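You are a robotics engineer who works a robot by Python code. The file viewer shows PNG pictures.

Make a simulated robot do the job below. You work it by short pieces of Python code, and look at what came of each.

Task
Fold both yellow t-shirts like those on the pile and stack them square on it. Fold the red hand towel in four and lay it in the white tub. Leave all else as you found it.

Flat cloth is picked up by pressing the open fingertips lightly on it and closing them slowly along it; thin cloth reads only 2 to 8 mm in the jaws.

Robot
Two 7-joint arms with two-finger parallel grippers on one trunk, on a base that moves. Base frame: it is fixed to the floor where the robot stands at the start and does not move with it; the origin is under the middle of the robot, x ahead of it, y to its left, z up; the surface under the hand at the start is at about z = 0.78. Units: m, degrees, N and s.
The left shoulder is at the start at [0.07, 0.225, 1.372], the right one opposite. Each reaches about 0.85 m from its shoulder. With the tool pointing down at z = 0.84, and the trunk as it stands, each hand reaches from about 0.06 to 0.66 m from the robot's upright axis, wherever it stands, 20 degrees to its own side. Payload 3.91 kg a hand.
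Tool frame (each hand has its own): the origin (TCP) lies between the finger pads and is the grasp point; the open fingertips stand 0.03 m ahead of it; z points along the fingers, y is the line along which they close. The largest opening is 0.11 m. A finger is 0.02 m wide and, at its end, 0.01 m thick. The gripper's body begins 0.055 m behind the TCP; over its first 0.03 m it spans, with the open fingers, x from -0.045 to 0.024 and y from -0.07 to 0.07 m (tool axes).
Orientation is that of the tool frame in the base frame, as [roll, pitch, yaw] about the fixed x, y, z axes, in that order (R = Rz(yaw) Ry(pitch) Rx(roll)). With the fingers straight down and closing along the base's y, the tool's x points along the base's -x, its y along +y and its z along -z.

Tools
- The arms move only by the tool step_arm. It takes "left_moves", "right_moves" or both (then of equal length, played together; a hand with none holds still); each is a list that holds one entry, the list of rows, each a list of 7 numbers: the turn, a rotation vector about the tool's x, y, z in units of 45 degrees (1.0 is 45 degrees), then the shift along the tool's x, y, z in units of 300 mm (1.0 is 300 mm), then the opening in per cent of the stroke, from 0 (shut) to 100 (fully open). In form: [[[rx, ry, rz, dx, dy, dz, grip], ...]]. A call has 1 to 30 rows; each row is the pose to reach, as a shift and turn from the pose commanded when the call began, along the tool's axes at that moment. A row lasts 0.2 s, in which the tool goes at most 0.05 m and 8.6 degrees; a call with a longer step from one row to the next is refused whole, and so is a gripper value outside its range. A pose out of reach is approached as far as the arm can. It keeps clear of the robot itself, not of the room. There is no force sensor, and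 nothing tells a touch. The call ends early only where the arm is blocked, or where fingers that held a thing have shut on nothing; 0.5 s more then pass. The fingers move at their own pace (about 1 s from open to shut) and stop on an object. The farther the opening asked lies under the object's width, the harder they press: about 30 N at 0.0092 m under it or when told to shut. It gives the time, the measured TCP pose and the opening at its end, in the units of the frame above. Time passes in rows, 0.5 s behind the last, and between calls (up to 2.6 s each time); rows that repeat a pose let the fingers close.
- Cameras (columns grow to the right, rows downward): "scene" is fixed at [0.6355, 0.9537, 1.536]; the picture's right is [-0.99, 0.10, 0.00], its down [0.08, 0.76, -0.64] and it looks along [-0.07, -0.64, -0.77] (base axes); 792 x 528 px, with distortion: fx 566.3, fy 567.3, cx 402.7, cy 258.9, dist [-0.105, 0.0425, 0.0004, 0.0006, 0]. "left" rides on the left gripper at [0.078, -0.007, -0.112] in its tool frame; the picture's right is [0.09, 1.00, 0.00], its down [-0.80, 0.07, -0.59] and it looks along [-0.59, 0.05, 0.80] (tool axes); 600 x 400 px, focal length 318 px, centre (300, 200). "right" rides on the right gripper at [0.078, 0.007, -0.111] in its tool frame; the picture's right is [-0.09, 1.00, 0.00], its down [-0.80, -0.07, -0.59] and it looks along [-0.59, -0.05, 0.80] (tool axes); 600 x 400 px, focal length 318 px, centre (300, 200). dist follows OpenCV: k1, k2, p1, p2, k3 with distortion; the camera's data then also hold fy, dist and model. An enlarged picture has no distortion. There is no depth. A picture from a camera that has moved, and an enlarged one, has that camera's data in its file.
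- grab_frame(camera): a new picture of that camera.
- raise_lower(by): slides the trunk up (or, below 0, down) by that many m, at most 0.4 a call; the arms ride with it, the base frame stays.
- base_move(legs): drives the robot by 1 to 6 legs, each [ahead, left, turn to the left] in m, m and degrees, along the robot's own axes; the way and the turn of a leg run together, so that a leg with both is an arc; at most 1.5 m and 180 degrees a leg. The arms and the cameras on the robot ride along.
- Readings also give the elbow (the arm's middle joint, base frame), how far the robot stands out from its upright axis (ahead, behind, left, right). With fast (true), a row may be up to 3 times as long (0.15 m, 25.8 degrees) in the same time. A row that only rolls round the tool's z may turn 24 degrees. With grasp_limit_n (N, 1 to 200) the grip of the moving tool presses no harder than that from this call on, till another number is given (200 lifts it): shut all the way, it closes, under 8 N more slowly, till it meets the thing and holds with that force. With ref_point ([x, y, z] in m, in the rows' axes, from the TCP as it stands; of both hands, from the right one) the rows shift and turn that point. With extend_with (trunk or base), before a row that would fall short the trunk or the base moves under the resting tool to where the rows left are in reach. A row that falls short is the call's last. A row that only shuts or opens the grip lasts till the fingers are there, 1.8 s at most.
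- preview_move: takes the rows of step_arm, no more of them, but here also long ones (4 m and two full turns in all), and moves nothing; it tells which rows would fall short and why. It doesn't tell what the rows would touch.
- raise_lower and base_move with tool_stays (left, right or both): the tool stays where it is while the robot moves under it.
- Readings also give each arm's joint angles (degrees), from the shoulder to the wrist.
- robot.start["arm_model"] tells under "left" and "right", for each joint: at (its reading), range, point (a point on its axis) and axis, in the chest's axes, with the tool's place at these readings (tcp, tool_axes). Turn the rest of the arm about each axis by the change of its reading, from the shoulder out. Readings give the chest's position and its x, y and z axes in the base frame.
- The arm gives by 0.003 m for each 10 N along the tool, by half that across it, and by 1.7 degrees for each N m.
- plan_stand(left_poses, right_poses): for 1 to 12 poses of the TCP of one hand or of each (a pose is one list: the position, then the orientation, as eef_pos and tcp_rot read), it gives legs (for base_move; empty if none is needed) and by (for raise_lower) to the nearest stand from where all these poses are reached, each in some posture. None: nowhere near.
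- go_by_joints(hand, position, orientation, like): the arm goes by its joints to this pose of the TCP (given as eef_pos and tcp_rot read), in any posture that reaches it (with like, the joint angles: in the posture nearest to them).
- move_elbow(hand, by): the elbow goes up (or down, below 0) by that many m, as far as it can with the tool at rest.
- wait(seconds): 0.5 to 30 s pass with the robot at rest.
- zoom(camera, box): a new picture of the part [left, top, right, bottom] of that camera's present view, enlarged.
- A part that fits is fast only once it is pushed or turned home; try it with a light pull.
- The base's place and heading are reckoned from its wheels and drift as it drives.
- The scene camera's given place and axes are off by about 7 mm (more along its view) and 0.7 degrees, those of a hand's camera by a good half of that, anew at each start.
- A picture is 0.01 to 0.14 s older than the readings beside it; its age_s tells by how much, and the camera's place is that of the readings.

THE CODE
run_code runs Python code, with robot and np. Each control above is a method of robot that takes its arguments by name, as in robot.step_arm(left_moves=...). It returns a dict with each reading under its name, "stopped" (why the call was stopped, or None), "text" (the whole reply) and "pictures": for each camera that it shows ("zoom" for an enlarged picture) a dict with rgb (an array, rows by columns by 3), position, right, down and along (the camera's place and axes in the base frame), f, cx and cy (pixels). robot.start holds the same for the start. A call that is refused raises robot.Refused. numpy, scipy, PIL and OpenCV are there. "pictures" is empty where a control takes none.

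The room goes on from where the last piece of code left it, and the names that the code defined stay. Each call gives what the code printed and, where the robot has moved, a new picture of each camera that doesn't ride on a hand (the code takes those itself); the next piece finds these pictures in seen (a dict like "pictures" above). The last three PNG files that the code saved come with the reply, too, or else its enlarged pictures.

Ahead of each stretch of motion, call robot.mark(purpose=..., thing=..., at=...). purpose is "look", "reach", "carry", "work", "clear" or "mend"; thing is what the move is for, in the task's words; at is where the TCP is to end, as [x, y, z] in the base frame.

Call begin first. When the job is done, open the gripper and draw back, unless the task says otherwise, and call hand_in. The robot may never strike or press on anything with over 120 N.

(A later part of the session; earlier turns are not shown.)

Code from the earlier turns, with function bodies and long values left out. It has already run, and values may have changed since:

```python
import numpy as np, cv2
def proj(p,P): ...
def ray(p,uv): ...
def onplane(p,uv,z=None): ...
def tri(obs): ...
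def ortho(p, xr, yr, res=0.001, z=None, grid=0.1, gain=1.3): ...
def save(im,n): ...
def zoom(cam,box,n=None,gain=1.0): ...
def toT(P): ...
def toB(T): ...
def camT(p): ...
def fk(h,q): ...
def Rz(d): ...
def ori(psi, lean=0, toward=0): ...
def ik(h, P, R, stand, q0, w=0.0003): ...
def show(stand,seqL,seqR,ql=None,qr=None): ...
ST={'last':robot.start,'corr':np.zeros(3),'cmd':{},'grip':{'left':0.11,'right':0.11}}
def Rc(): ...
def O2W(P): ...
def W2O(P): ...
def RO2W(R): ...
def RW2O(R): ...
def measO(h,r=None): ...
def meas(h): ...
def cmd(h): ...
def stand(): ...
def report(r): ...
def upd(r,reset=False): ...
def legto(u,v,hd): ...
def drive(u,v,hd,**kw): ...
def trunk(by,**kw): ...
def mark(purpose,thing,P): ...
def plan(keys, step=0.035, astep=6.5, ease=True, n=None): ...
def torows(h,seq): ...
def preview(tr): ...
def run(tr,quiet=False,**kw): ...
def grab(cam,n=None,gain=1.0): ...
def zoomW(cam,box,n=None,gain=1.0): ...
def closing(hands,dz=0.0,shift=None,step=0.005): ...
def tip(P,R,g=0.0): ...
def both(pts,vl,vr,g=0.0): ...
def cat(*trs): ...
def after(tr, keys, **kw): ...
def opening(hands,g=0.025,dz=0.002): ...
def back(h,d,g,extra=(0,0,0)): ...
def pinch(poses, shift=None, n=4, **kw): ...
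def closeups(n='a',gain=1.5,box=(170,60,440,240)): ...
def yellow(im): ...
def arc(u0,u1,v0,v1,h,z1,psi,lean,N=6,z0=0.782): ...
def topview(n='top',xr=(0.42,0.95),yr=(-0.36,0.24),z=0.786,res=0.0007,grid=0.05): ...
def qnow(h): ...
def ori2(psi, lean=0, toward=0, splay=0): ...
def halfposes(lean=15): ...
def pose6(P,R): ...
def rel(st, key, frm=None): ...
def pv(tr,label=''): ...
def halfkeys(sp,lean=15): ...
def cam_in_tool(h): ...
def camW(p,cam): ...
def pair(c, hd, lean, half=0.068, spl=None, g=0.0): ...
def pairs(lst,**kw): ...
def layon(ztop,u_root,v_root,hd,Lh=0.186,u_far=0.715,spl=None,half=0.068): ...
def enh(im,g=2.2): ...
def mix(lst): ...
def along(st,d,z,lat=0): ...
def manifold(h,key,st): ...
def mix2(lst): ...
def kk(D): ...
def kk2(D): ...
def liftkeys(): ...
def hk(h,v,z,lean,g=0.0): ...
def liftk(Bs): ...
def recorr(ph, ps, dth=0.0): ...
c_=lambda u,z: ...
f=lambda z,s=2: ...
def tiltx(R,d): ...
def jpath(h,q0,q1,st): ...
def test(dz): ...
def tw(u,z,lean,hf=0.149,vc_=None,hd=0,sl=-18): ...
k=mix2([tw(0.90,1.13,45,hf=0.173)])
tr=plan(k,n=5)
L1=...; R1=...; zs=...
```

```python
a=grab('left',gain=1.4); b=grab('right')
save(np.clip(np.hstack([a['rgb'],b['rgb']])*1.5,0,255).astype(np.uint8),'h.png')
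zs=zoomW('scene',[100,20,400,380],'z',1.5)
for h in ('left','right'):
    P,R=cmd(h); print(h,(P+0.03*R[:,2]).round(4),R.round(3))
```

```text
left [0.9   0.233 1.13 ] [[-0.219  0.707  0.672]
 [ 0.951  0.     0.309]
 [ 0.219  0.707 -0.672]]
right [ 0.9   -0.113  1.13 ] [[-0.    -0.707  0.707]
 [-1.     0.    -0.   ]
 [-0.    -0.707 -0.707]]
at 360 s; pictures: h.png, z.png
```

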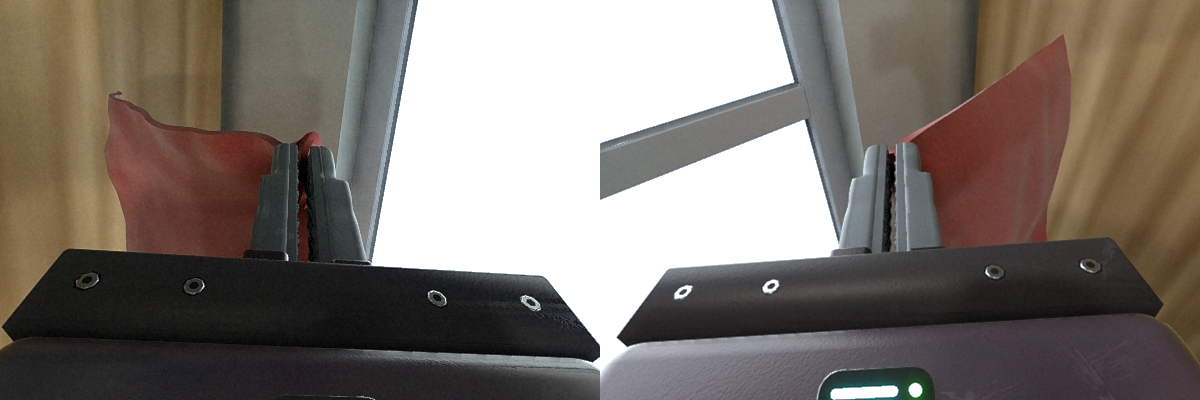

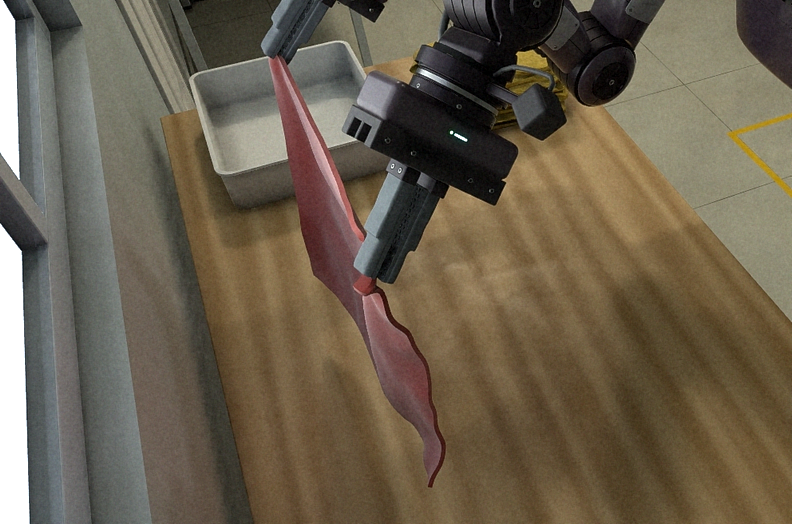

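```python
print(tri([(a,(120,94)),(zs,(430,487))]))
print(tri([(b,(463,36)),(zs,(316,275))]))
print(robot.start['arm_model']['left'])
print({k:v for k,v in ST['last'].items() if k not in('pictures','text')})
```

```text
(array([0.91 , 0.248, 0.867]), [0.0001553304784649568, 0.00015533047846495065])
(array([ 0.941, -0.117,  0.843]), [0.0001876585140157298, 0.00018765851401551982])
{'at': [113.82, 84.16, -127.0, 108.48, -76.56, -2.07, 113.31], 'range': [[-66.0, 170.0], [-23.0, 147.0], [-147.0, 147.0], [2.0, 144.0], [-84.0, 84.0], [-115.0, 115.0], [-172.0, 172.0]], 'point': [[0.0662, 0.1518, 0.0007], [0.0662, 0.2218, 0.0009], [0.0746, 0.3113, 0.0048], [0.1135, 0.5186, 0.0095], [0.3753, 0.4252, -0.0565], [0.3747, 0.423, -0.1315], [0.3749, 0.4233, -0.1865]], 'axis': [[0.0, -1.0, -0.0023], [-0.4064, -0.0021, 0.9137], [-0.093, -0.9947, -0.0437], [-0.2224, 0.0635, -0.9729], [-0.3959, -0.9178, 0.0306], [-0.9183, 0.396, -0.0032], [-0.0051, -0.0038, 1.0]], 'slides': [False, False, False, False, False, False, False], 'tcp': [0.3756, 0.4238, -0.3215], 'tool_axes': [[-1.0, 0.0002, -0.0051], [0.0002, 1.0, 0.0038], [0.0051, 0.0038, -1.0]]}
{'stopped': None, 't': 358.2, 'left_eef_pos': [0.7396, 0.5076, 1.1493], 'left_tcp_rot': [133.7, -12.8, 124.2], 'left_gripper_width': 0.0047, 'left_joint angles': [131.4, 15.9, -123.8, 101.2, -74.6, -11.5, 86.7], 'left_elbow': [0.404, 0.544, 1.438], 'right_eef_pos': [0.8578, 0.1964, 1.1516], 'right_tcp_rot': [-134.6, 0.1, -68.7], 'right_gripper_width': 0.0029, 'right_joint angles': [30.4, 5.3, -10.0, 116.2, 14.1, -100.5, -92.7], 'right_elbow': [0.546, 0.018, 1.004], "left joints allow a turn about the tool's z of": [270.0, -90.0], "right joints allow a turn about the tool's z of": [60.0, -110.0], 'trunk travel left (down, up)': [-0.747, 0.193], 'robot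 x, y, heading': [0.2311, 0.165, 21.5], 'stands out': [0.63, 0.26, 0.36, 0.3], 'chest position': [0.2385, 0.1661, 1.2521], 'chest axes': [[0.9315, 0.3637, -0.0044], [-0.3637, 0.9315, 0.0001], [0.0042, 0.0015, 1.0]]}
at 360 s; pictures: none, as the robot has not moved
```

```python
def pvq(tr):
    n=len(next(iter(tr.values()))); idx=list(range(n)) if n<=30 else np.linspace(0,n-1,30).round().astype(int)
    r=robot.preview_move(**{h+'_moves':[torows(h,[s[i] for i in idx])] for h,s in tr.items()}); return r['text']
def foldA(hd,cf,lean_end,leanmid=15,sl=0,drag=0.08):
    d=Rz(hd)@np.array([1.,0,0]); cf=np.array([*cf,0.])
    K=[(cf+d*drag+[0,0,1.07],hd,40,0.173,-14,0),
       (cf+d*(drag-0.10)+[0,0,0.97],hd,28,0.173,-8,0),
       (cf+d*(-0.17)+[0,0,0.93],hd,leanmid,0.173,sl,0),
       (cf+d*(-0.08)+[0,0,0.90],hd,(leanmid+lean_end)/2,0.173,sl,0),
       (cf+d*(-0.02)+[0,0,0.805],hd,lean_end,0.173,sl,0)]
    return plan(mix2(K))
for hd in (0,-15,-30):
  for cf in ((0.76,0.06),(0.82,0.06)):
    for le in (0,-20):
        print(hd,cf,le,pvq(foldA(hd,cf,le))[:330])
```

```text
0 (0.76, 0.06) 0 left hand would fall short: row 12, 13 (row 12: joint 4, 5 at its end (1 is at the shoulder); short by 0.016 m and 2.0 degrees; another posture of the arm reaches the last pose; with extend_with the robot looks for a place from which the rows are in reach)
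right hand would fall short: row 11, 12, 13 (row 11: joint 4, 5 at its en
0 (0.76, 0.06) -20 left hand would fall short: row 12, 13 (row 12: joint 4, 5 at its end (1 is at the shoulder); short by 0.006 m and 1.0 degrees; another posture of the arm reaches the last pose; with extend_with the robot looks for a place from which the rows are in reach)
right hand would fall short: row 12, 13, 14, 15, 16, 17, 18, 19, 20, 21, 
0 (0.82, 0.06) 0 every row is in reach
0 (0.82, 0.06) -20 right hand would fall short: row 14, 15, 16, 17, 18, 19, 20, 21 (row 14: joint 6 at its end (1 is at the shoulder); short by 0.018 m and 3.0 degrees; another posture of the arm reaches the last pose; with extend_with the robot looks for a place from which the rows are in reach)
-15 (0.76, 0.06) 0 right hand would fall short: row 12, 13, 14, 15, 16 (row 12: the arm would meet the robot's body; short by 0.038 m and 3.0 degrees; another posture of the arm reaches the last pose; with extend_with the robot looks for a place from which the rows are in reach)
-15 (0.76, 0.06) -20 right hand would fall short: row 11, 12, 13, 14, 15, 16, 17, 18, 19, 20, 21, 22, 23 (row 11: the arm would meet the robot's body; short by 0.004 m and 0.0 degrees; another posture of the arm reaches the last pose; with extend_with the robot looks for a place from which the rows are in reach)
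-15 (0.82, 0.06) 0 every row is in reach
-15 (0.82, 0.06) -20 left hand would fall short: row 21, 22 (row 21: joint 3 at its end (1 is at the shoulder); short by 0.009 m and 1.0 degrees; another posture of the arm reaches the last pose; with extend_with the robot looks for a place from which the rows are in reach)
right hand would fall short: row 13, 15, 16, 17, 18, 19, 20, 21, 22 (row 13:
-30 (0.76, 0.06) 0 right hand would fall short: row 7, 8, 9, 10, 11, 12, 13, 14, 15, 16, 17, 18, 19, 20, 21, 22, 23, 24, 25 (row 7: joint 6 at its end (1 is at the shoulder); short by 0.014 m and 3.0 degrees; another posture of the arm reaches the last pose; with extend_with the robot looks for a place from which the rows are in reach)
-30 (0.76, 0.06) -20 right hand would fall short: row 7, 8, 9, 10, 11, 12, 13, 14, 15, 16, 17, 18, 19, 20, 21, 22, 23, 24, 25 (row 7: joint 6 at its end (1 is at the shoulder); short by 0.016 m and 3.0 degrees; another posture of the arm reaches the last pose; with extend_with the robot looks for a place from which the rows are in reach)
-30 (0.82, 0.06) 0 right hand would fall short: row 8, 9, 10, 11, 12, 13, 14, 15, 16, 17, 18, 19, 20, 21 (row 8: the arm would meet the robot's body; short by 0.006 m and 1.0 degrees; another posture of the arm reaches the last pose; with extend_with the robot looks for a place from which the rows are in reach)
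-30 (0.82, 0.06) -20 left hand would fall short: row 22, 23, 24, 25 (row 22: joint 3 at its end (1 is at the shoulder); short by 0.009 m and 1.0 degrees; another posture of the arm reaches the last pose; with extend_with the robot looks for a place from which the rows are in reach)
right hand would fall short: row 8, 9, 10, 11, 12, 13, 14, 15, 16, 1
at 360 s; pictures: scene
```

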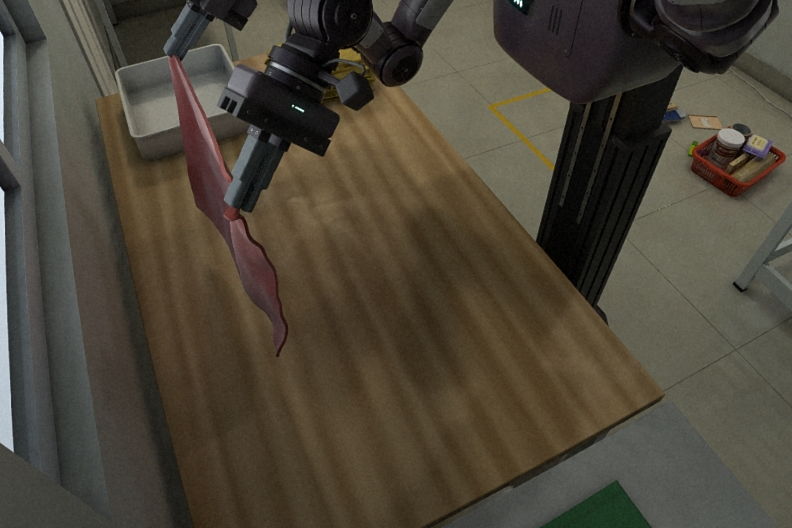

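```python
a,b=closeups('a',2.2,box=(230,110,380,270))
zs=zoomW('scene',[205,150,295,250],'z',2.0)
zs2=zoomW('scene',[140,10,230,100],'z2',2.0)
```

```text
at 360 s; pictures: a.png, z.png, z2.png
```

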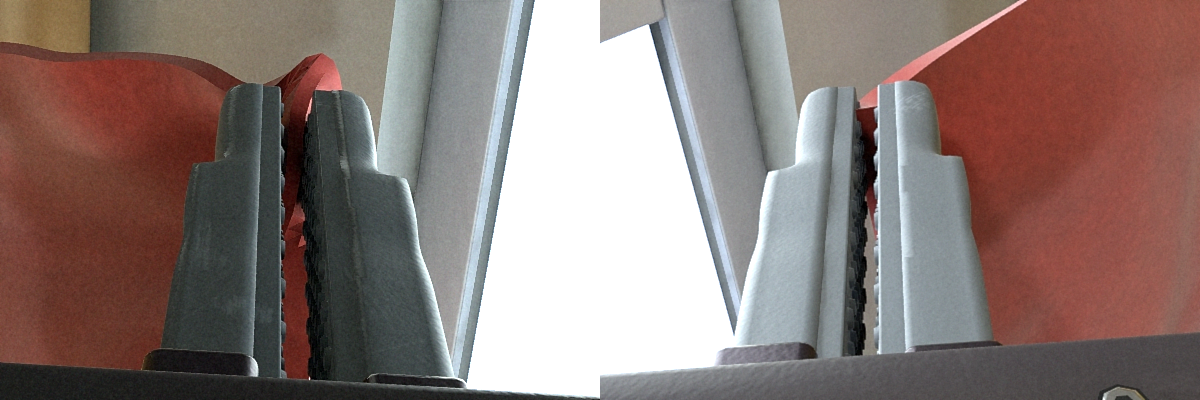

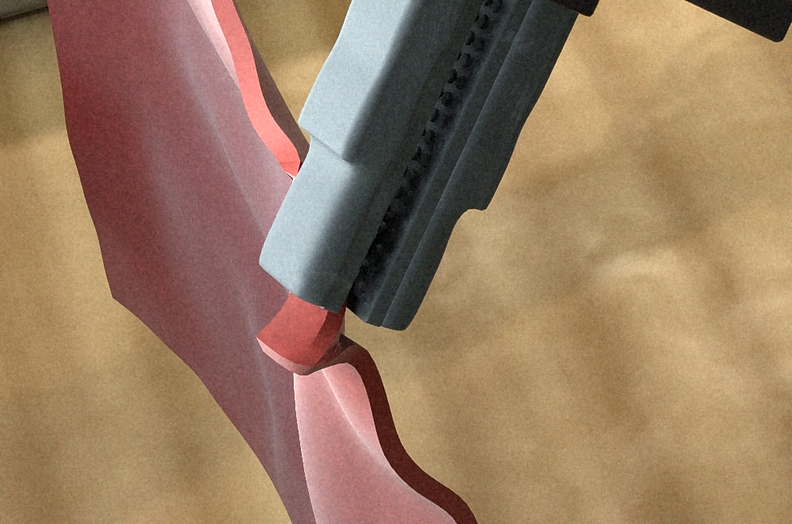

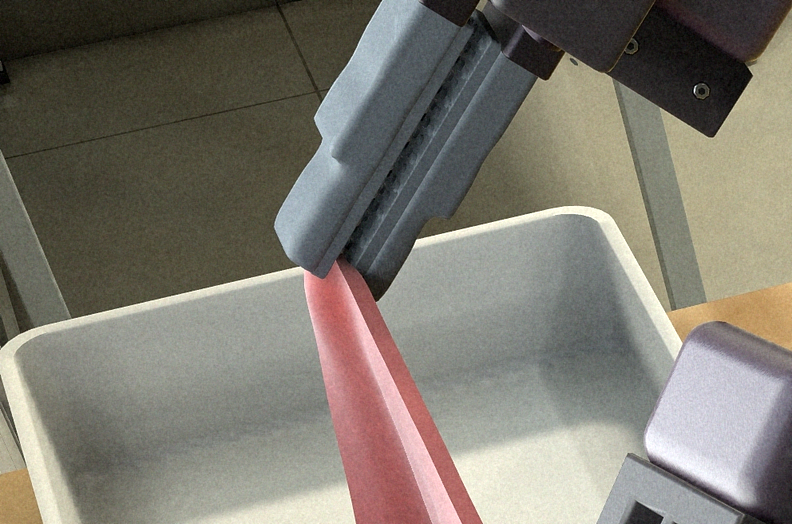

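```python
def two(c,hd,lean,hf,sl,sr,dl=(0,0,0),dr=(0,0,0),g=0.0):
    p=pair(c,hd,lean,half=hf,spl={'left':sl,'right':sr},g=g)
    return {'left':(p['left'][0]+Rz(hd)@np.array(dl,float),*p['left'][1:]),'right':(p['right'][0]+Rz(hd)@np.array(dr,float),*p['right'][1:])}
def keysof(lst): return {h:[p[h] for p in lst] for h in lst[0]}
def layA(hd,cf,leanmid=15,lean_end=0):
    d=Rz(hd)@np.array([1.,0,0]); cf=np.array([*cf,0.])
    K1=[two(cf+d*0.065+[0,0,1.075],hd,40,0.173,-14,0,dl=(0,0,-0.022)),
        two(cf+d*(-0.03)+[0,0,0.995],hd,30,0.173,-8,0,dl=(0,0,-0.025)),
        two(cf+d*(-0.165)+[0,0,0.92],hd,leanmid,0.173,0,0,dl=(0,0,-0.025))]
    K2=[two(cf+d*(-0.085)+[0,0,0.89],hd,(leanmid+lean_end)/2,0.173,0,0,dl=(-0.015,0,-0.02)),
        two(cf+d*(-0.008)+[0,0,0.797],hd,lean_end,0.173,0,0,dl=(-0.03,0,0))]
    t1=plan(keysof(K1),step=0.028); return t1,after(t1,keysof(K2))
for hd in (-10,-15,-20):
  for cf in ((0.80,0.06),(0.82,0.06),(0.82,0.02)):
    for le in (0,-10):
        print(hd,cf,le,pvq(layA(hd,cf,15,le)[1])[:200].replace('\n',' '))
```

```text
-10 (0.8, 0.06) 0 every row is in reach
-10 (0.8, 0.06) -10 right hand would fall short: row 21, 22, 23 (row 21: joint 6 at its end (1 is at the shoulder); short by 0.018 m and 3.0 degrees; another posture of the arm reaches the last pose; with extend_with the
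-10 (0.82, 0.06) 0 every row is in reach
-10 (0.82, 0.06) -10 right hand would fall short: row 20, 21 (row 20: joint 6 at its end (1 is at the shoulder); short by 0.02 m and 3.0 degrees; another posture of the arm reaches the last pose; with extend_with the robo
-10 (0.82, 0.02) 0 every row is in reach
-10 (0.82, 0.02) -10 right hand would fall short: row 21, 22 (row 21: joint 6 at its end (1 is at the shoulder); short by 0.018 m and 3.0 degrees; another posture of the arm reaches the last pose; with extend_with the rob
-15 (0.8, 0.06) 0 right hand would fall short: row 16, 17 (row 16: the arm would meet the robot's body; short by 0.016 m and 2.0 degrees; another posture of the arm reaches the last pose; with extend_with the robot loo
-15 (0.8, 0.06) -10 right hand would fall short: row 16, 17, 21, 22, 23 (row 16: the arm would meet the robot's body; short by 0.016 m and 2.0 degrees; another posture of the arm reaches the last pose; with extend_with t
-15 (0.82, 0.06) 0 every row is in reach
-15 (0.82, 0.06) -10 right hand would fall short: row 20, 21 (row 20: joint 6 at its end (1 is at the shoulder); short by 0.025 m and 4.0 degrees; another posture of the arm reaches the last pose; with extend_with the rob
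-15 (0.82, 0.02) 0 every row is in reach
-15 (0.82, 0.02) -10 right hand would fall short: row 21, 22, 23 (row 21: joint 6 at its end (1 is at the shoulder); short by 0.018 m and 3.0 degrees; another posture of the arm reaches the last pose; with extend_with the
-20 (0.8, 0.06) 0 right hand would fall short: row 12, 13, 14, 15, 16, 17, 18, 19, 20 (row 12: the arm would meet the robot's body; short by 0.003 m and 0.0 degrees; another posture of the arm reaches the last pose; wi
-20 (0.8, 0.06) -10 right hand would fall short: row 12, 13, 14, 15, 16, 17, 18, 19, 22, 23, 24 (row 12: the arm would meet the robot's body; short by 0.003 m and 0.0 degrees; another posture of the arm reaches the last 
-20 (0.82, 0.06) 0 right hand would fall short: row 13, 14, 15, 16, 17, 18 (row 13: the arm would meet the robot's body; short by 0.013 m and 1.0 degrees; another posture of the arm reaches the last pose; with extend_wi
-20 (0.82, 0.06) -10 right hand would fall short: row 13, 14, 15, 16, 17, 18, 20, 21, 22 (row 13: the arm would meet the robot's body; short by 0.013 m and 1.0 degrees; another posture of the arm reaches the last pose; wi
-20 (0.82, 0.02) 0 right hand would fall short: row 17, 18 (row 17: the arm would meet the robot's body; short by 0.004 m and 0.0 degrees; another posture of the arm reaches the last pose; with extend_with the robot loo
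-20 (0.82, 0.02) -10 right hand would fall short: row 17, 18, 22, 23, 24 (row 17: the arm would meet the robot's body; short by 0.004 m and 0.0 degrees; another posture of the arm reaches the last pose; with extend_with t
at 360 s; pictures: scene
```

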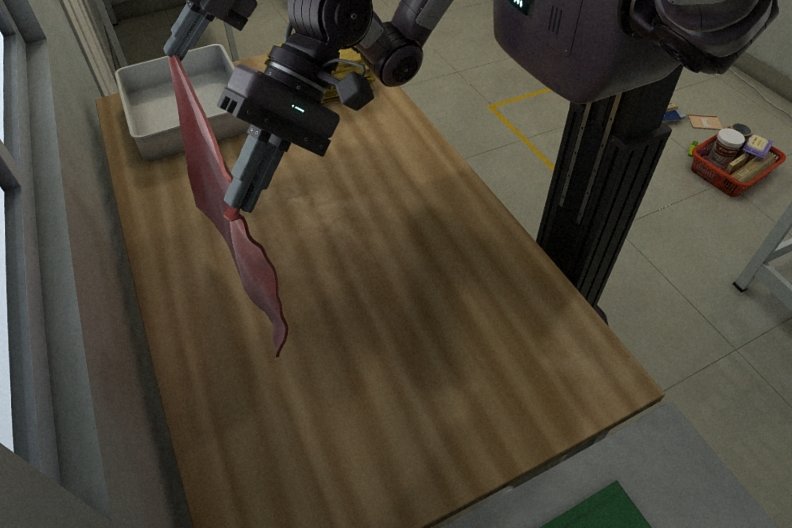

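```python
HD=-15
t1,t12=layA(HD,(0.82,0.03))
if pv(t12):
    mark('work','red hand towel',t1['right'][-1][0])
    run(t1)
    topview('top',xr=(0.55,1.0),yr=(-0.25,0.32))
    a=grab('left'); b=grab('right')
    save(np.clip(np.hstack([a['rgb'],b['rgb']])*1.6,0,255).astype(np.uint8),'h.png')
```

```text
26 rows: every row is in reach
left tcp [0.698 0.24  0.923] err mm [ 0.1 -1.7 -0.5] deg 0.4 w 0.0047 q [108.0, 43.6, -126.3, 124.9, -56.3, -15.5, 60.5] elb [0.57 0.51 1.31]
right tcp [ 0.609 -0.091  0.948] err mm [ 0.7  1.1 -0.8] deg 0.5 w 0.0029 q [-2.3, 43.6, -43.6, 144.2, 46.6, -109.0, -64.5] elb [ 0.36 -0.34  1.02]
stand [0.283 0.086 0.3   1.252] t 364.0
at 364 s; pictures: scene, top.png, h.png
```

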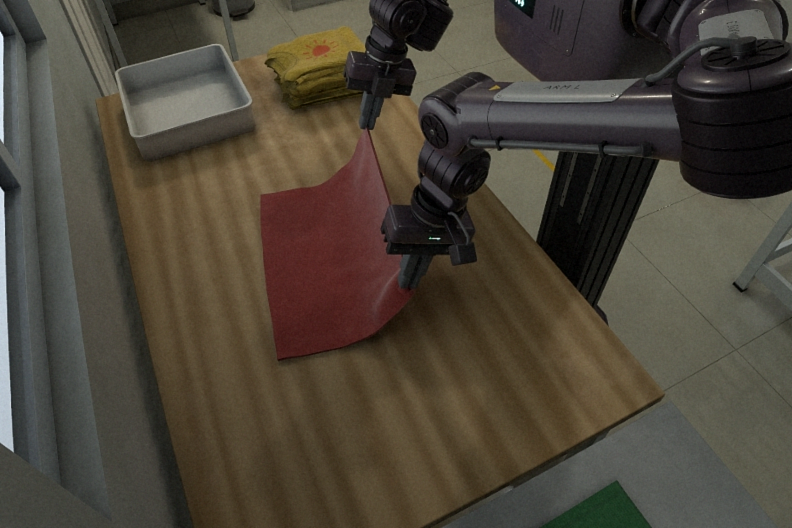

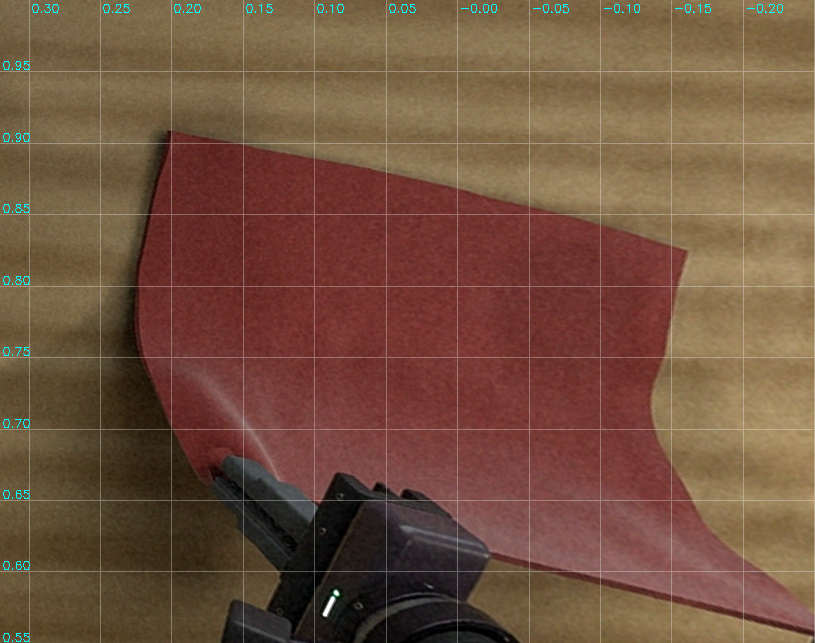

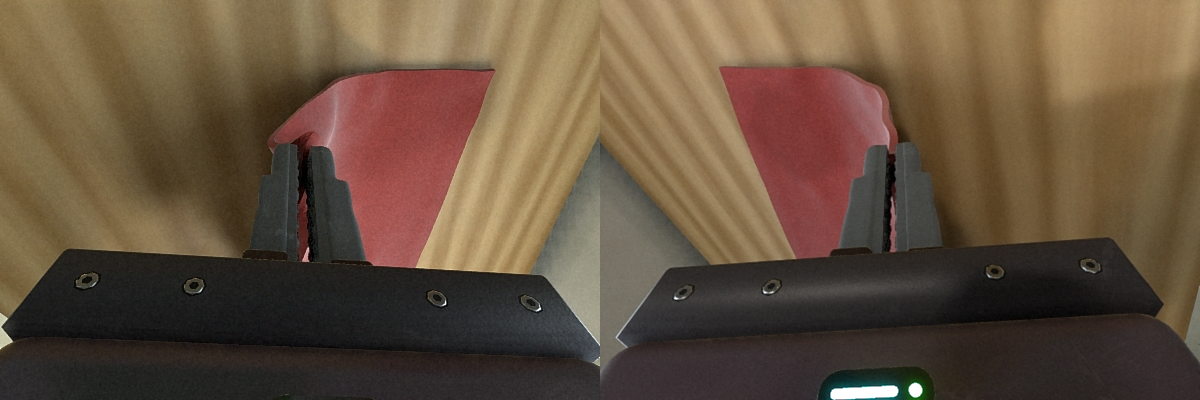

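```python
CL=onplane(a,[(495,70)],0.784)[0]; CR=onplane(b,[(120,67)],0.784)[0]; print(CL,CR,np.linalg.norm(CL-CR))
print(onplane(a,[(385,70),(440,69)],0.784),onplane(b,[(200,68),(160,67)],0.784))
a2,b2=closeups('a',2.0,box=(230,80,410,260))
zs=zoomW('scene',[360,230,460,330],'z',2.0)
for h in ('left','right'):
    P,R=cmd(h); print(h,(P+0.03*R[:,2]).round(4))
```

```text
[0.911 0.203 0.784] [ 0.821 -0.164  0.784] 0.3773960331980173
[[0.805 0.229 0.784]
 [0.855 0.217 0.784]] [[ 0.736 -0.139  0.784]
 [ 0.777 -0.151  0.784]]
left [0.705 0.24  0.895]
right [ 0.616 -0.094  0.92 ]
at 364 s; pictures: a.png, z.png
```

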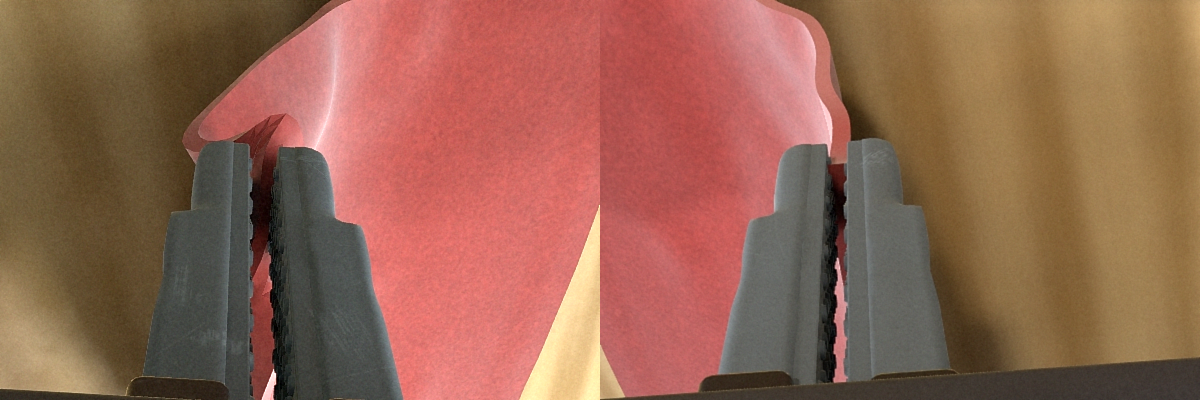

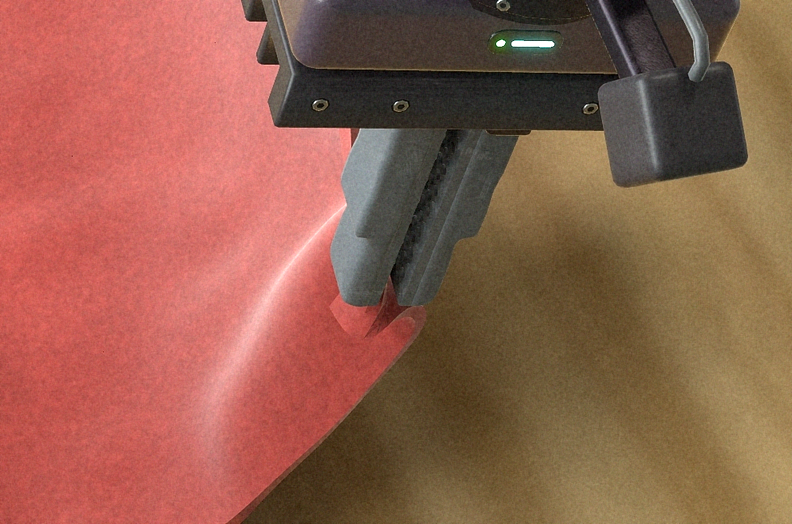

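```python
HD=-14.0
d=Rz(HD)@np.array([1.,0,0]); n=Rz(HD)@np.array([0,1.,0])
CL=np.array([0.910,0.203,0]); CR=np.array([0.822,-0.163,0])
def fk2(sl,zl,ll,sr,zr,lr,nl=-0.022,nr=0.009,spl=0):
    return {'left':tip(CL+d*sl+n*nl+[0,0,zl],ori2(HD-90,ll,HD,spl)),'right':tip(CR+d*sr+n*nr+[0,0,zr],ori2(HD+90,lr,HD,0))}
for le in (-10,-5,0,5):
    K=[fk2(-0.145,0.88,10,-0.14,0.903,10,-0.017,0.014),fk2(-0.08,0.845,(le+10)/2,-0.065,0.857,4),fk2(-0.03,0.806,le,-0.008,0.802,0)]
    tr=plan(keysof(K),step=0.03)
    ok=pv(tr,le)
    if ok: break
```

```text
-10 12 rows: every row is in reach
at 364 s; pictures: scene
```

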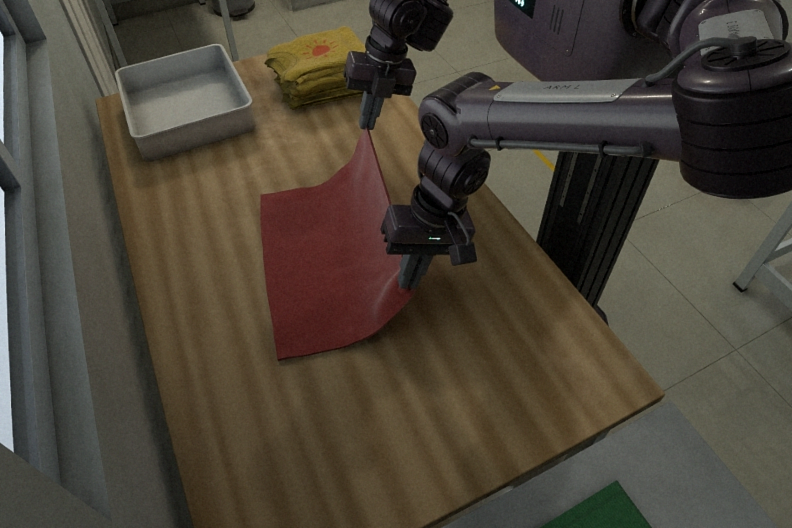

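```python
le=0
K=[fk2(-0.145,0.88,10,-0.14,0.903,10,-0.017,0.014),fk2(-0.08,0.845,5,-0.065,0.857,4),fk2(-0.03,0.806,le,-0.008,0.802,0)]
tr=plan(keysof(K),step=0.028)
if pv(tr):
    mark('work','red hand towel',tr['right'][-1][0])
    run(tr)
    topview('top',xr=(0.6,1.0),yr=(-0.25,0.32))
    a,b=closeups('a',1.8,box=(130,40,470,266))
```

```text
12 rows: every row is in reach
left tcp [0.876 0.187 0.836] err mm [ 0.7 -1.5 -0.3] deg 0.3 w 0.0047 q [88.2, 7.2, -124.4, 54.6, -59.3, 17.2, 38.7] elb [0.65 0.33 1.23]
right tcp [ 0.817 -0.15   0.832] err mm [ 0.6  1.8 -0.3] deg 0.5 w 0.0029 q [18.6, 5.4, -11.5, 83.2, 40.7, -102.9, -106.7] elb [ 0.47 -0.16  0.98]
stand [0.283 0.086 0.3   1.252] t 367.1
at 368 s; pictures: scene, top.png, a.png
```

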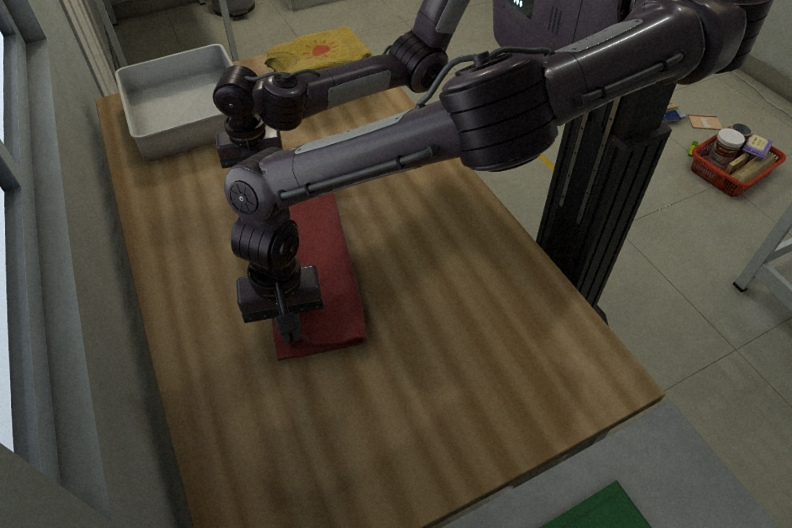

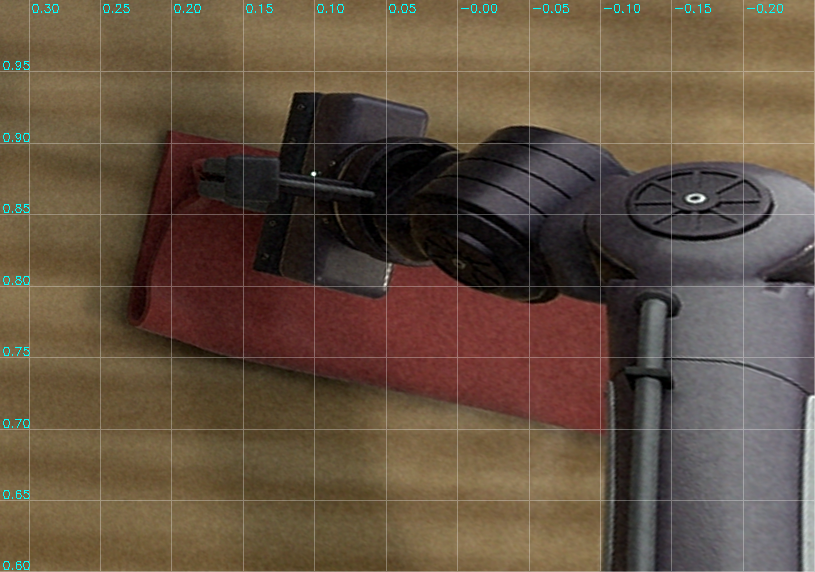

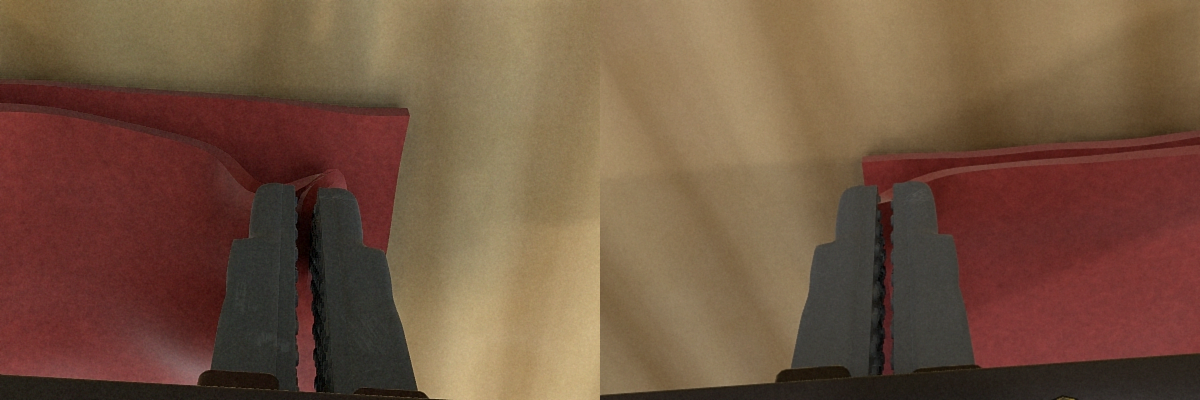

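```python
tr=plan(keysof([fk2(-0.028,0.797,0,-0.005,0.792,0,-0.021,0.008)]),n=2)
for h in tr:
    P,R,g=tr[h][-1]
    tr[h]+=[(P+[0,0,0.0007*i],R,0.03) for i in (1,2,3)]
tr=after(tr,{h:[(tr[h][-1][0]+[0,0,0.06],tr[h][-1][1],0.04)] for h in tr},step=0.025)
if pv(tr):
    mark('clear','red hand towel',tr['right'][-1][0])
    run(tr)
    topview('top',xr=(0.6,1.0),yr=(-0.25,0.32))
    a,b=closeups('a',1.8,box=(100,20,500,286))
```

```text
9 rows: every row is in reach
left tcp [0.878 0.188 0.888] err mm [ 0.8 -1.9 -0.8] deg 0.3 w 0.0407 q [94.0, 9.5, -121.7, 59.5, -64.4, 18.3, 38.8] elb [0.65 0.34 1.26]
right tcp [ 0.82  -0.153  0.884] err mm [ 0.7  1.3 -0. ] deg 0.4 w 0.0409 q [21.8, 10.1, -15.2, 88.3, 42.0, -112.1, -105.0] elb [ 0.48 -0.19  0.98]
stand [0.283 0.086 0.3   1.252] t 370.6
at 371 s; pictures: scene, top.png, a.png
```

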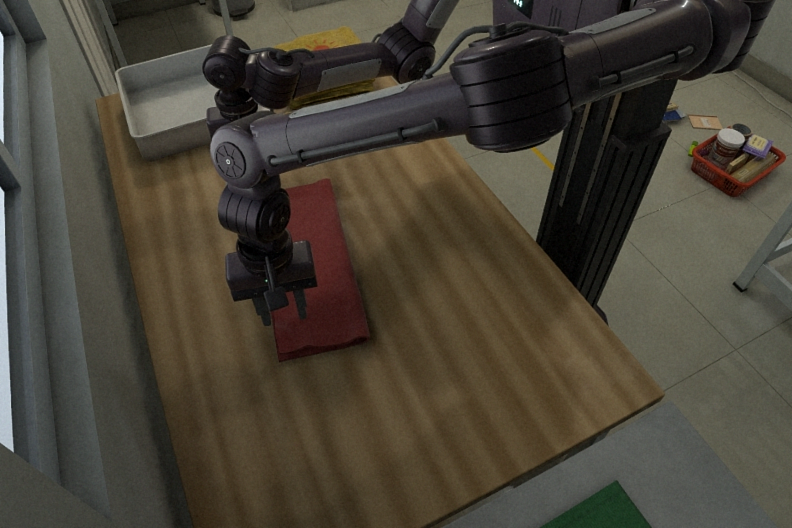

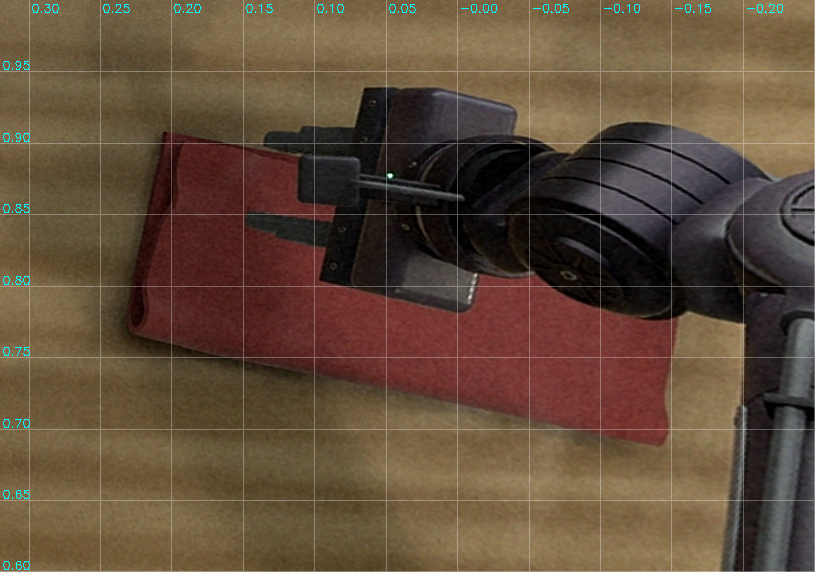

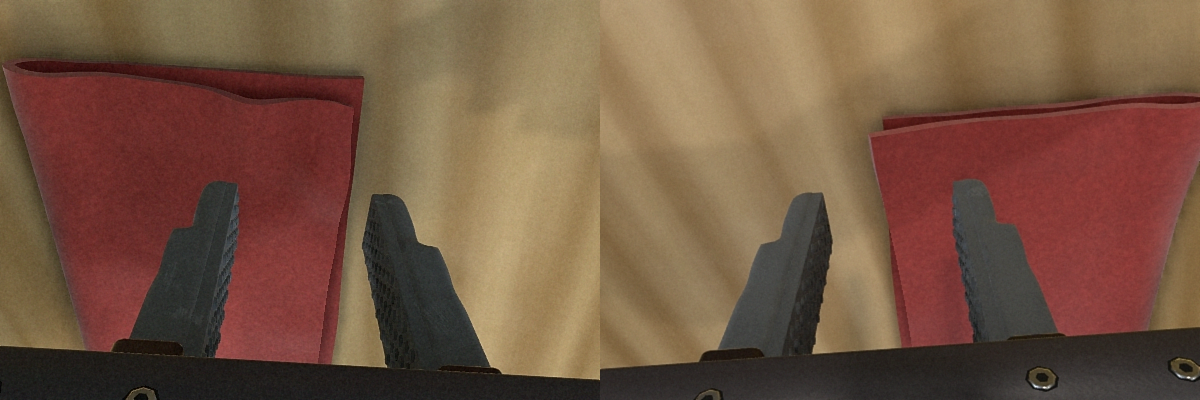

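```python
print('left cam',onplane(a,[(363,77),(352,107),(5,64)],0.786).round(4))
print('right cam',onplane(b,[(283,118),(271,134),(600,100)],0.786).round(4))
cs=np.array([0.796,0.032,0]); HS=76
def prevC(st,hf,sl,sr):
    K=[two(cs+[0,0,0.86],HS,0,hf+0.01,sl,sr,g=0.045),two(cs+[0,0,0.782],HS,0,hf,sl,sr,g=0.045),
       two(cs+[-0.0,0,0.88],HS,10,hf,sl,sr),two(cs+[-0.01,-0.03,0.98],HS-10,25,hf,sl,sr),two(cs+[-0.0,-0.08,1.08],st[2]+10,40,hf,(sl+sr)/2,(sl+sr)/2)]
    k={h:[rel(st,p[h]) for p in K] for h in ('left','right')}
    tr=plan(k,step=0.045,astep=8,ease=False)
    return len(tr['left']),pvq(tr)
for st in [(0.29,-0.2,35),(0.29,-0.15,30),(0.29,-0.15,40),(0.29,-0.25,40),(0.29,-0.1,25)]:
    for hf,sl,sr in [(0.060,10,5),(0.060,15,0)]:
        n_,t=prevC(st,hf,sl,sr); print(st,hf,sl,sr,n_,'|'.join(x[:150] for x in t.split('\n')))
```

```text
left cam [[0.908 0.207 0.786]
 [0.903 0.196 0.786]
 [0.764 0.236 0.786]]
right cam [[ 0.821 -0.165  0.786]
 [ 0.828 -0.16   0.786]
 [ 0.689 -0.128  0.786]]
(0.29, -0.2, 35) 0.06 10 5 21 every row is in reach
(0.29, -0.2, 35) 0.06 15 0 20 every row is in reach
(0.29, -0.15, 30) 0.06 10 5 21 every row is in reach
(0.29, -0.15, 30) 0.06 15 0 22 every row is in reach
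(0.29, -0.15, 40) 0.06 10 5 22 left hand would fall short: row 20, 21, 22 (row 20: the arm would meet the robot's body; short by 0.009 m and 2.0 degrees; no clear posture reaches th|right hand would fall short: row 19, 20, 21, 22 (row 19: the arm would meet the robot's body; short by 0.031 m and 5.0 degrees; another posture of the
(0.29, -0.15, 40) 0.06 15 0 22 left hand would fall short: row 21, 22 (row 21: the arm would meet the robot's body; short by 0.019 m and 4.0 degrees; no clear posture reaches the la|right hand would fall short: row 20, 21, 22 (row 20: the arm would meet the robot's body; short by 0.007 m and 1.0 degrees; another posture of the arm
(0.29, -0.25, 40) 0.06 10 5 19 every row is in reach
(0.29, -0.25, 40) 0.06 15 0 19 every row is in reach
(0.29, -0.1, 25) 0.06 10 5 23 right hand would fall short: row 18, 19, 20, 21, 22 (row 18: the arm would meet the robot's body; short by 0.008 m and 1.0 degrees; another posture of
(0.29, -0.1, 25) 0.06 15 0 24 every row is in reach
at 371 s; pictures: scene
```

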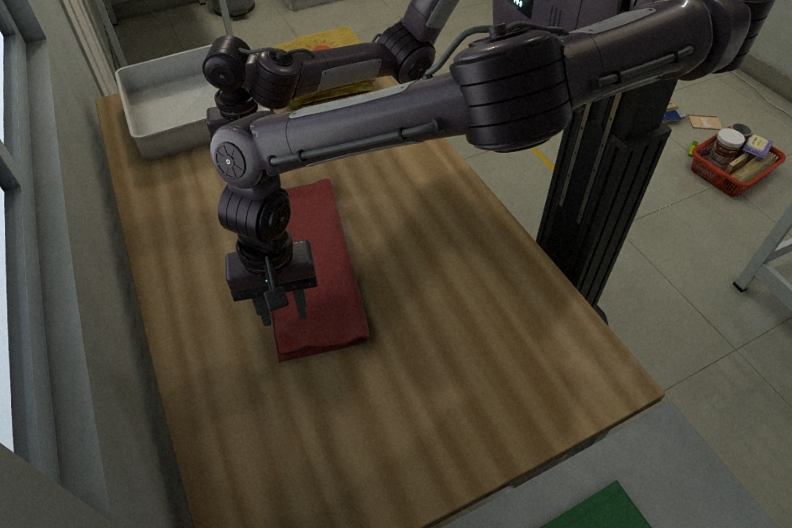

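```python
def prevAll(st,st2,hf,sl,sr,vt=-0.505,le=10):
    K=[two(cs+[0,0,0.86],HS,0,hf+0.01,sl,sr,g=0.045),two(cs+[0,0,0.782],HS,0,hf,sl,sr,g=0.045),
       two(cs+[-0.0,0,0.88],HS,10,hf,sl,sr),two(cs+[-0.0,-0.02,0.98],HS-10,25,hf,sl,sr)]
    k={h:[rel(st,p[h]) for p in K] for h in ('left','right')}
    K2=[two((0.95,vt,1.07),0,45,hf,sl,sr),two((0.975,vt,0.975),0,42,hf,sl,sr),two((0.91,vt,0.895),0,25,hf,sl,sr),two((0.825,vt,0.80),0,le,hf,sl,sr),two((0.82,vt,0.92),0,20,hf+0.01,sl,sr)]
    for h in k: k[h]+=[rel(st2,p[h]) for p in K2]
    tr=plan(k,step=0.045,astep=8,ease=False)
    return len(tr['left']),pvq(tr)
for st in [(0.29,-0.2,35),(0.29,-0.25,40)]:
  for st2 in [(0.29,-0.31,-5),(0.29,-0.31,-12),(0.29,-0.31,-20)]:
    for hf,sl,sr in [(0.060,10,5),(0.060,8,8),(0.057,10,10)]:
        n_,t=prevAll(st,st2,hf,sl,sr); print(st,st2,hf,sl,sr,n_,'|'.join(x[:150] for x in t.split('\n')))
```

```text
(0.29, -0.2, 35) (0.29, -0.31, -5) 0.06 10 5 43 right hand would fall short: row 21 (row 21: the arm would meet the robot's body; short by 0.036 m and 1.0 degrees; another posture of the arm reaches
(0.29, -0.2, 35) (0.29, -0.31, -5) 0.06 8 8 43 right hand would fall short: row 20, 21, 22, 23, 24, 25, 26 (row 20: the arm would meet the robot's body; short by 0.029 m and 2.0 degrees; another po
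(0.29, -0.2, 35) (0.29, -0.31, -5) 0.057 10 10 43 right hand would fall short: row 20, 21, 22, 23, 24, 25, 26 (row 20: the arm would meet the robot's body; short by 0.032 m and 3.0 degrees; another po
(0.29, -0.2, 35) (0.29, -0.31, -12) 0.06 10 5 43 right hand would fall short: row 19, 20, 21, 22, 23, 24, 25, 26, 27, 28 (row 19: the arm would meet the robot's body; short by 0.022 m and 4.0 degrees
(0.29, -0.2, 35) (0.29, -0.31, -12) 0.06 8 8 43 right hand would fall short: row 18, 19, 20, 21, 22, 23, 24, 25, 26, 27, 28 (row 18: the arm would meet the robot's body; short by 0.019 m and 3.0 deg
(0.29, -0.2, 35) (0.29, -0.31, -12) 0.057 10 10 43 right hand would fall short: row 18, 19, 20, 21, 22, 23, 24, 25, 26, 27, 28, 29 (row 18: the arm would meet the robot's body; short by 0.028 m and 4.0
(0.29, -0.2, 35) (0.29, -0.31, -20) 0.06 10 5 45 right hand would fall short: row 18, 19, 20, 21, 22, 23, 24, 25, 26, 27, 28, 29, 30 (row 18: the arm would meet the robot's body; short by 0.034 m and
(0.29, -0.2, 35) (0.29, -0.31, -20) 0.06 8 8 44 right hand would fall short: row 17, 19, 20, 21, 22, 23, 24, 25, 26, 27, 28, 29 (row 17: the arm would meet the robot's body; short by 0.011 m and 1.0
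(0.29, -0.2, 35) (0.29, -0.31, -20) 0.057 10 10 45 right hand would fall short: row 18, 19, 20, 21, 22, 23, 24, 25, 26, 27, 28, 29, 30 (row 18: the arm would meet the robot's body; short by 0.057 m and
(0.29, -0.25, 40) (0.29, -0.31, -5) 0.06 10 5 41 right hand would fall short: row 21 (row 21: the arm would meet the robot's body; short by 0.065 m and 2.0 degrees; another posture of the arm reaches
(0.29, -0.25, 40) (0.29, -0.31, -5) 0.06 8 8 41 right hand would fall short: row 19, 20, 21, 22, 23, 24, 25, 26 (row 19: the arm would meet the robot's body; short by 0.008 m and 2.0 degrees; anothe
(0.29, -0.25, 40) (0.29, -0.31, -5) 0.057 10 10 41 right hand would fall short: row 19, 20, 21, 22, 23, 24, 25, 26 (row 19: the arm would meet the robot's body; short by 0.008 m and 2.0 degrees; anothe
(0.29, -0.25, 40) (0.29, -0.31, -12) 0.06 10 5 41 right hand would fall short: row 19, 20, 21, 22, 23, 24, 25, 26, 27, 28 (row 19: the arm would meet the robot's body; short by 0.038 m and 7.0 degrees
(0.29, -0.25, 40) (0.29, -0.31, -12) 0.06 8 8 41 right hand would fall short: row 18, 19, 20, 21, 22, 23, 24, 25, 26, 27, 28 (row 18: the arm would meet the robot's body; short by 0.009 m and 1.0 deg
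(0.29, -0.25, 40) (0.29, -0.31, -12) 0.057 10 10 41 right hand would fall short: row 19, 20, 21, 22, 23, 24, 25, 26, 27, 28, 29 (row 19: the arm would meet the robot's body; short by 0.041 m and 8.0 deg
(0.29, -0.25, 40) (0.29, -0.31, -20) 0.06 10 5 43 right hand would fall short: row 18, 19, 20, 21, 22, 23, 24, 25, 26, 27, 28, 29 (row 18: the arm would meet the robot's body; short by 0.045 m and 4.0
(0.29, -0.25, 40) (0.29, -0.31, -20) 0.06 8 8 43 right hand would fall short: row 17, 18, 19, 20, 21, 22, 23, 24, 25, 26, 27, 28, 29 (row 17: the arm would meet the robot's body; short by 0.012 m and
(0.29, -0.25, 40) (0.29, -0.31, -20) 0.057 10 10 43 right hand would fall short: row 17, 18, 19, 20, 21, 22, 23, 24, 25, 26, 27, 28, 29 (row 17: the arm would meet the robot's body; short by 0.012 m and
at 371 s; pictures: scene
```

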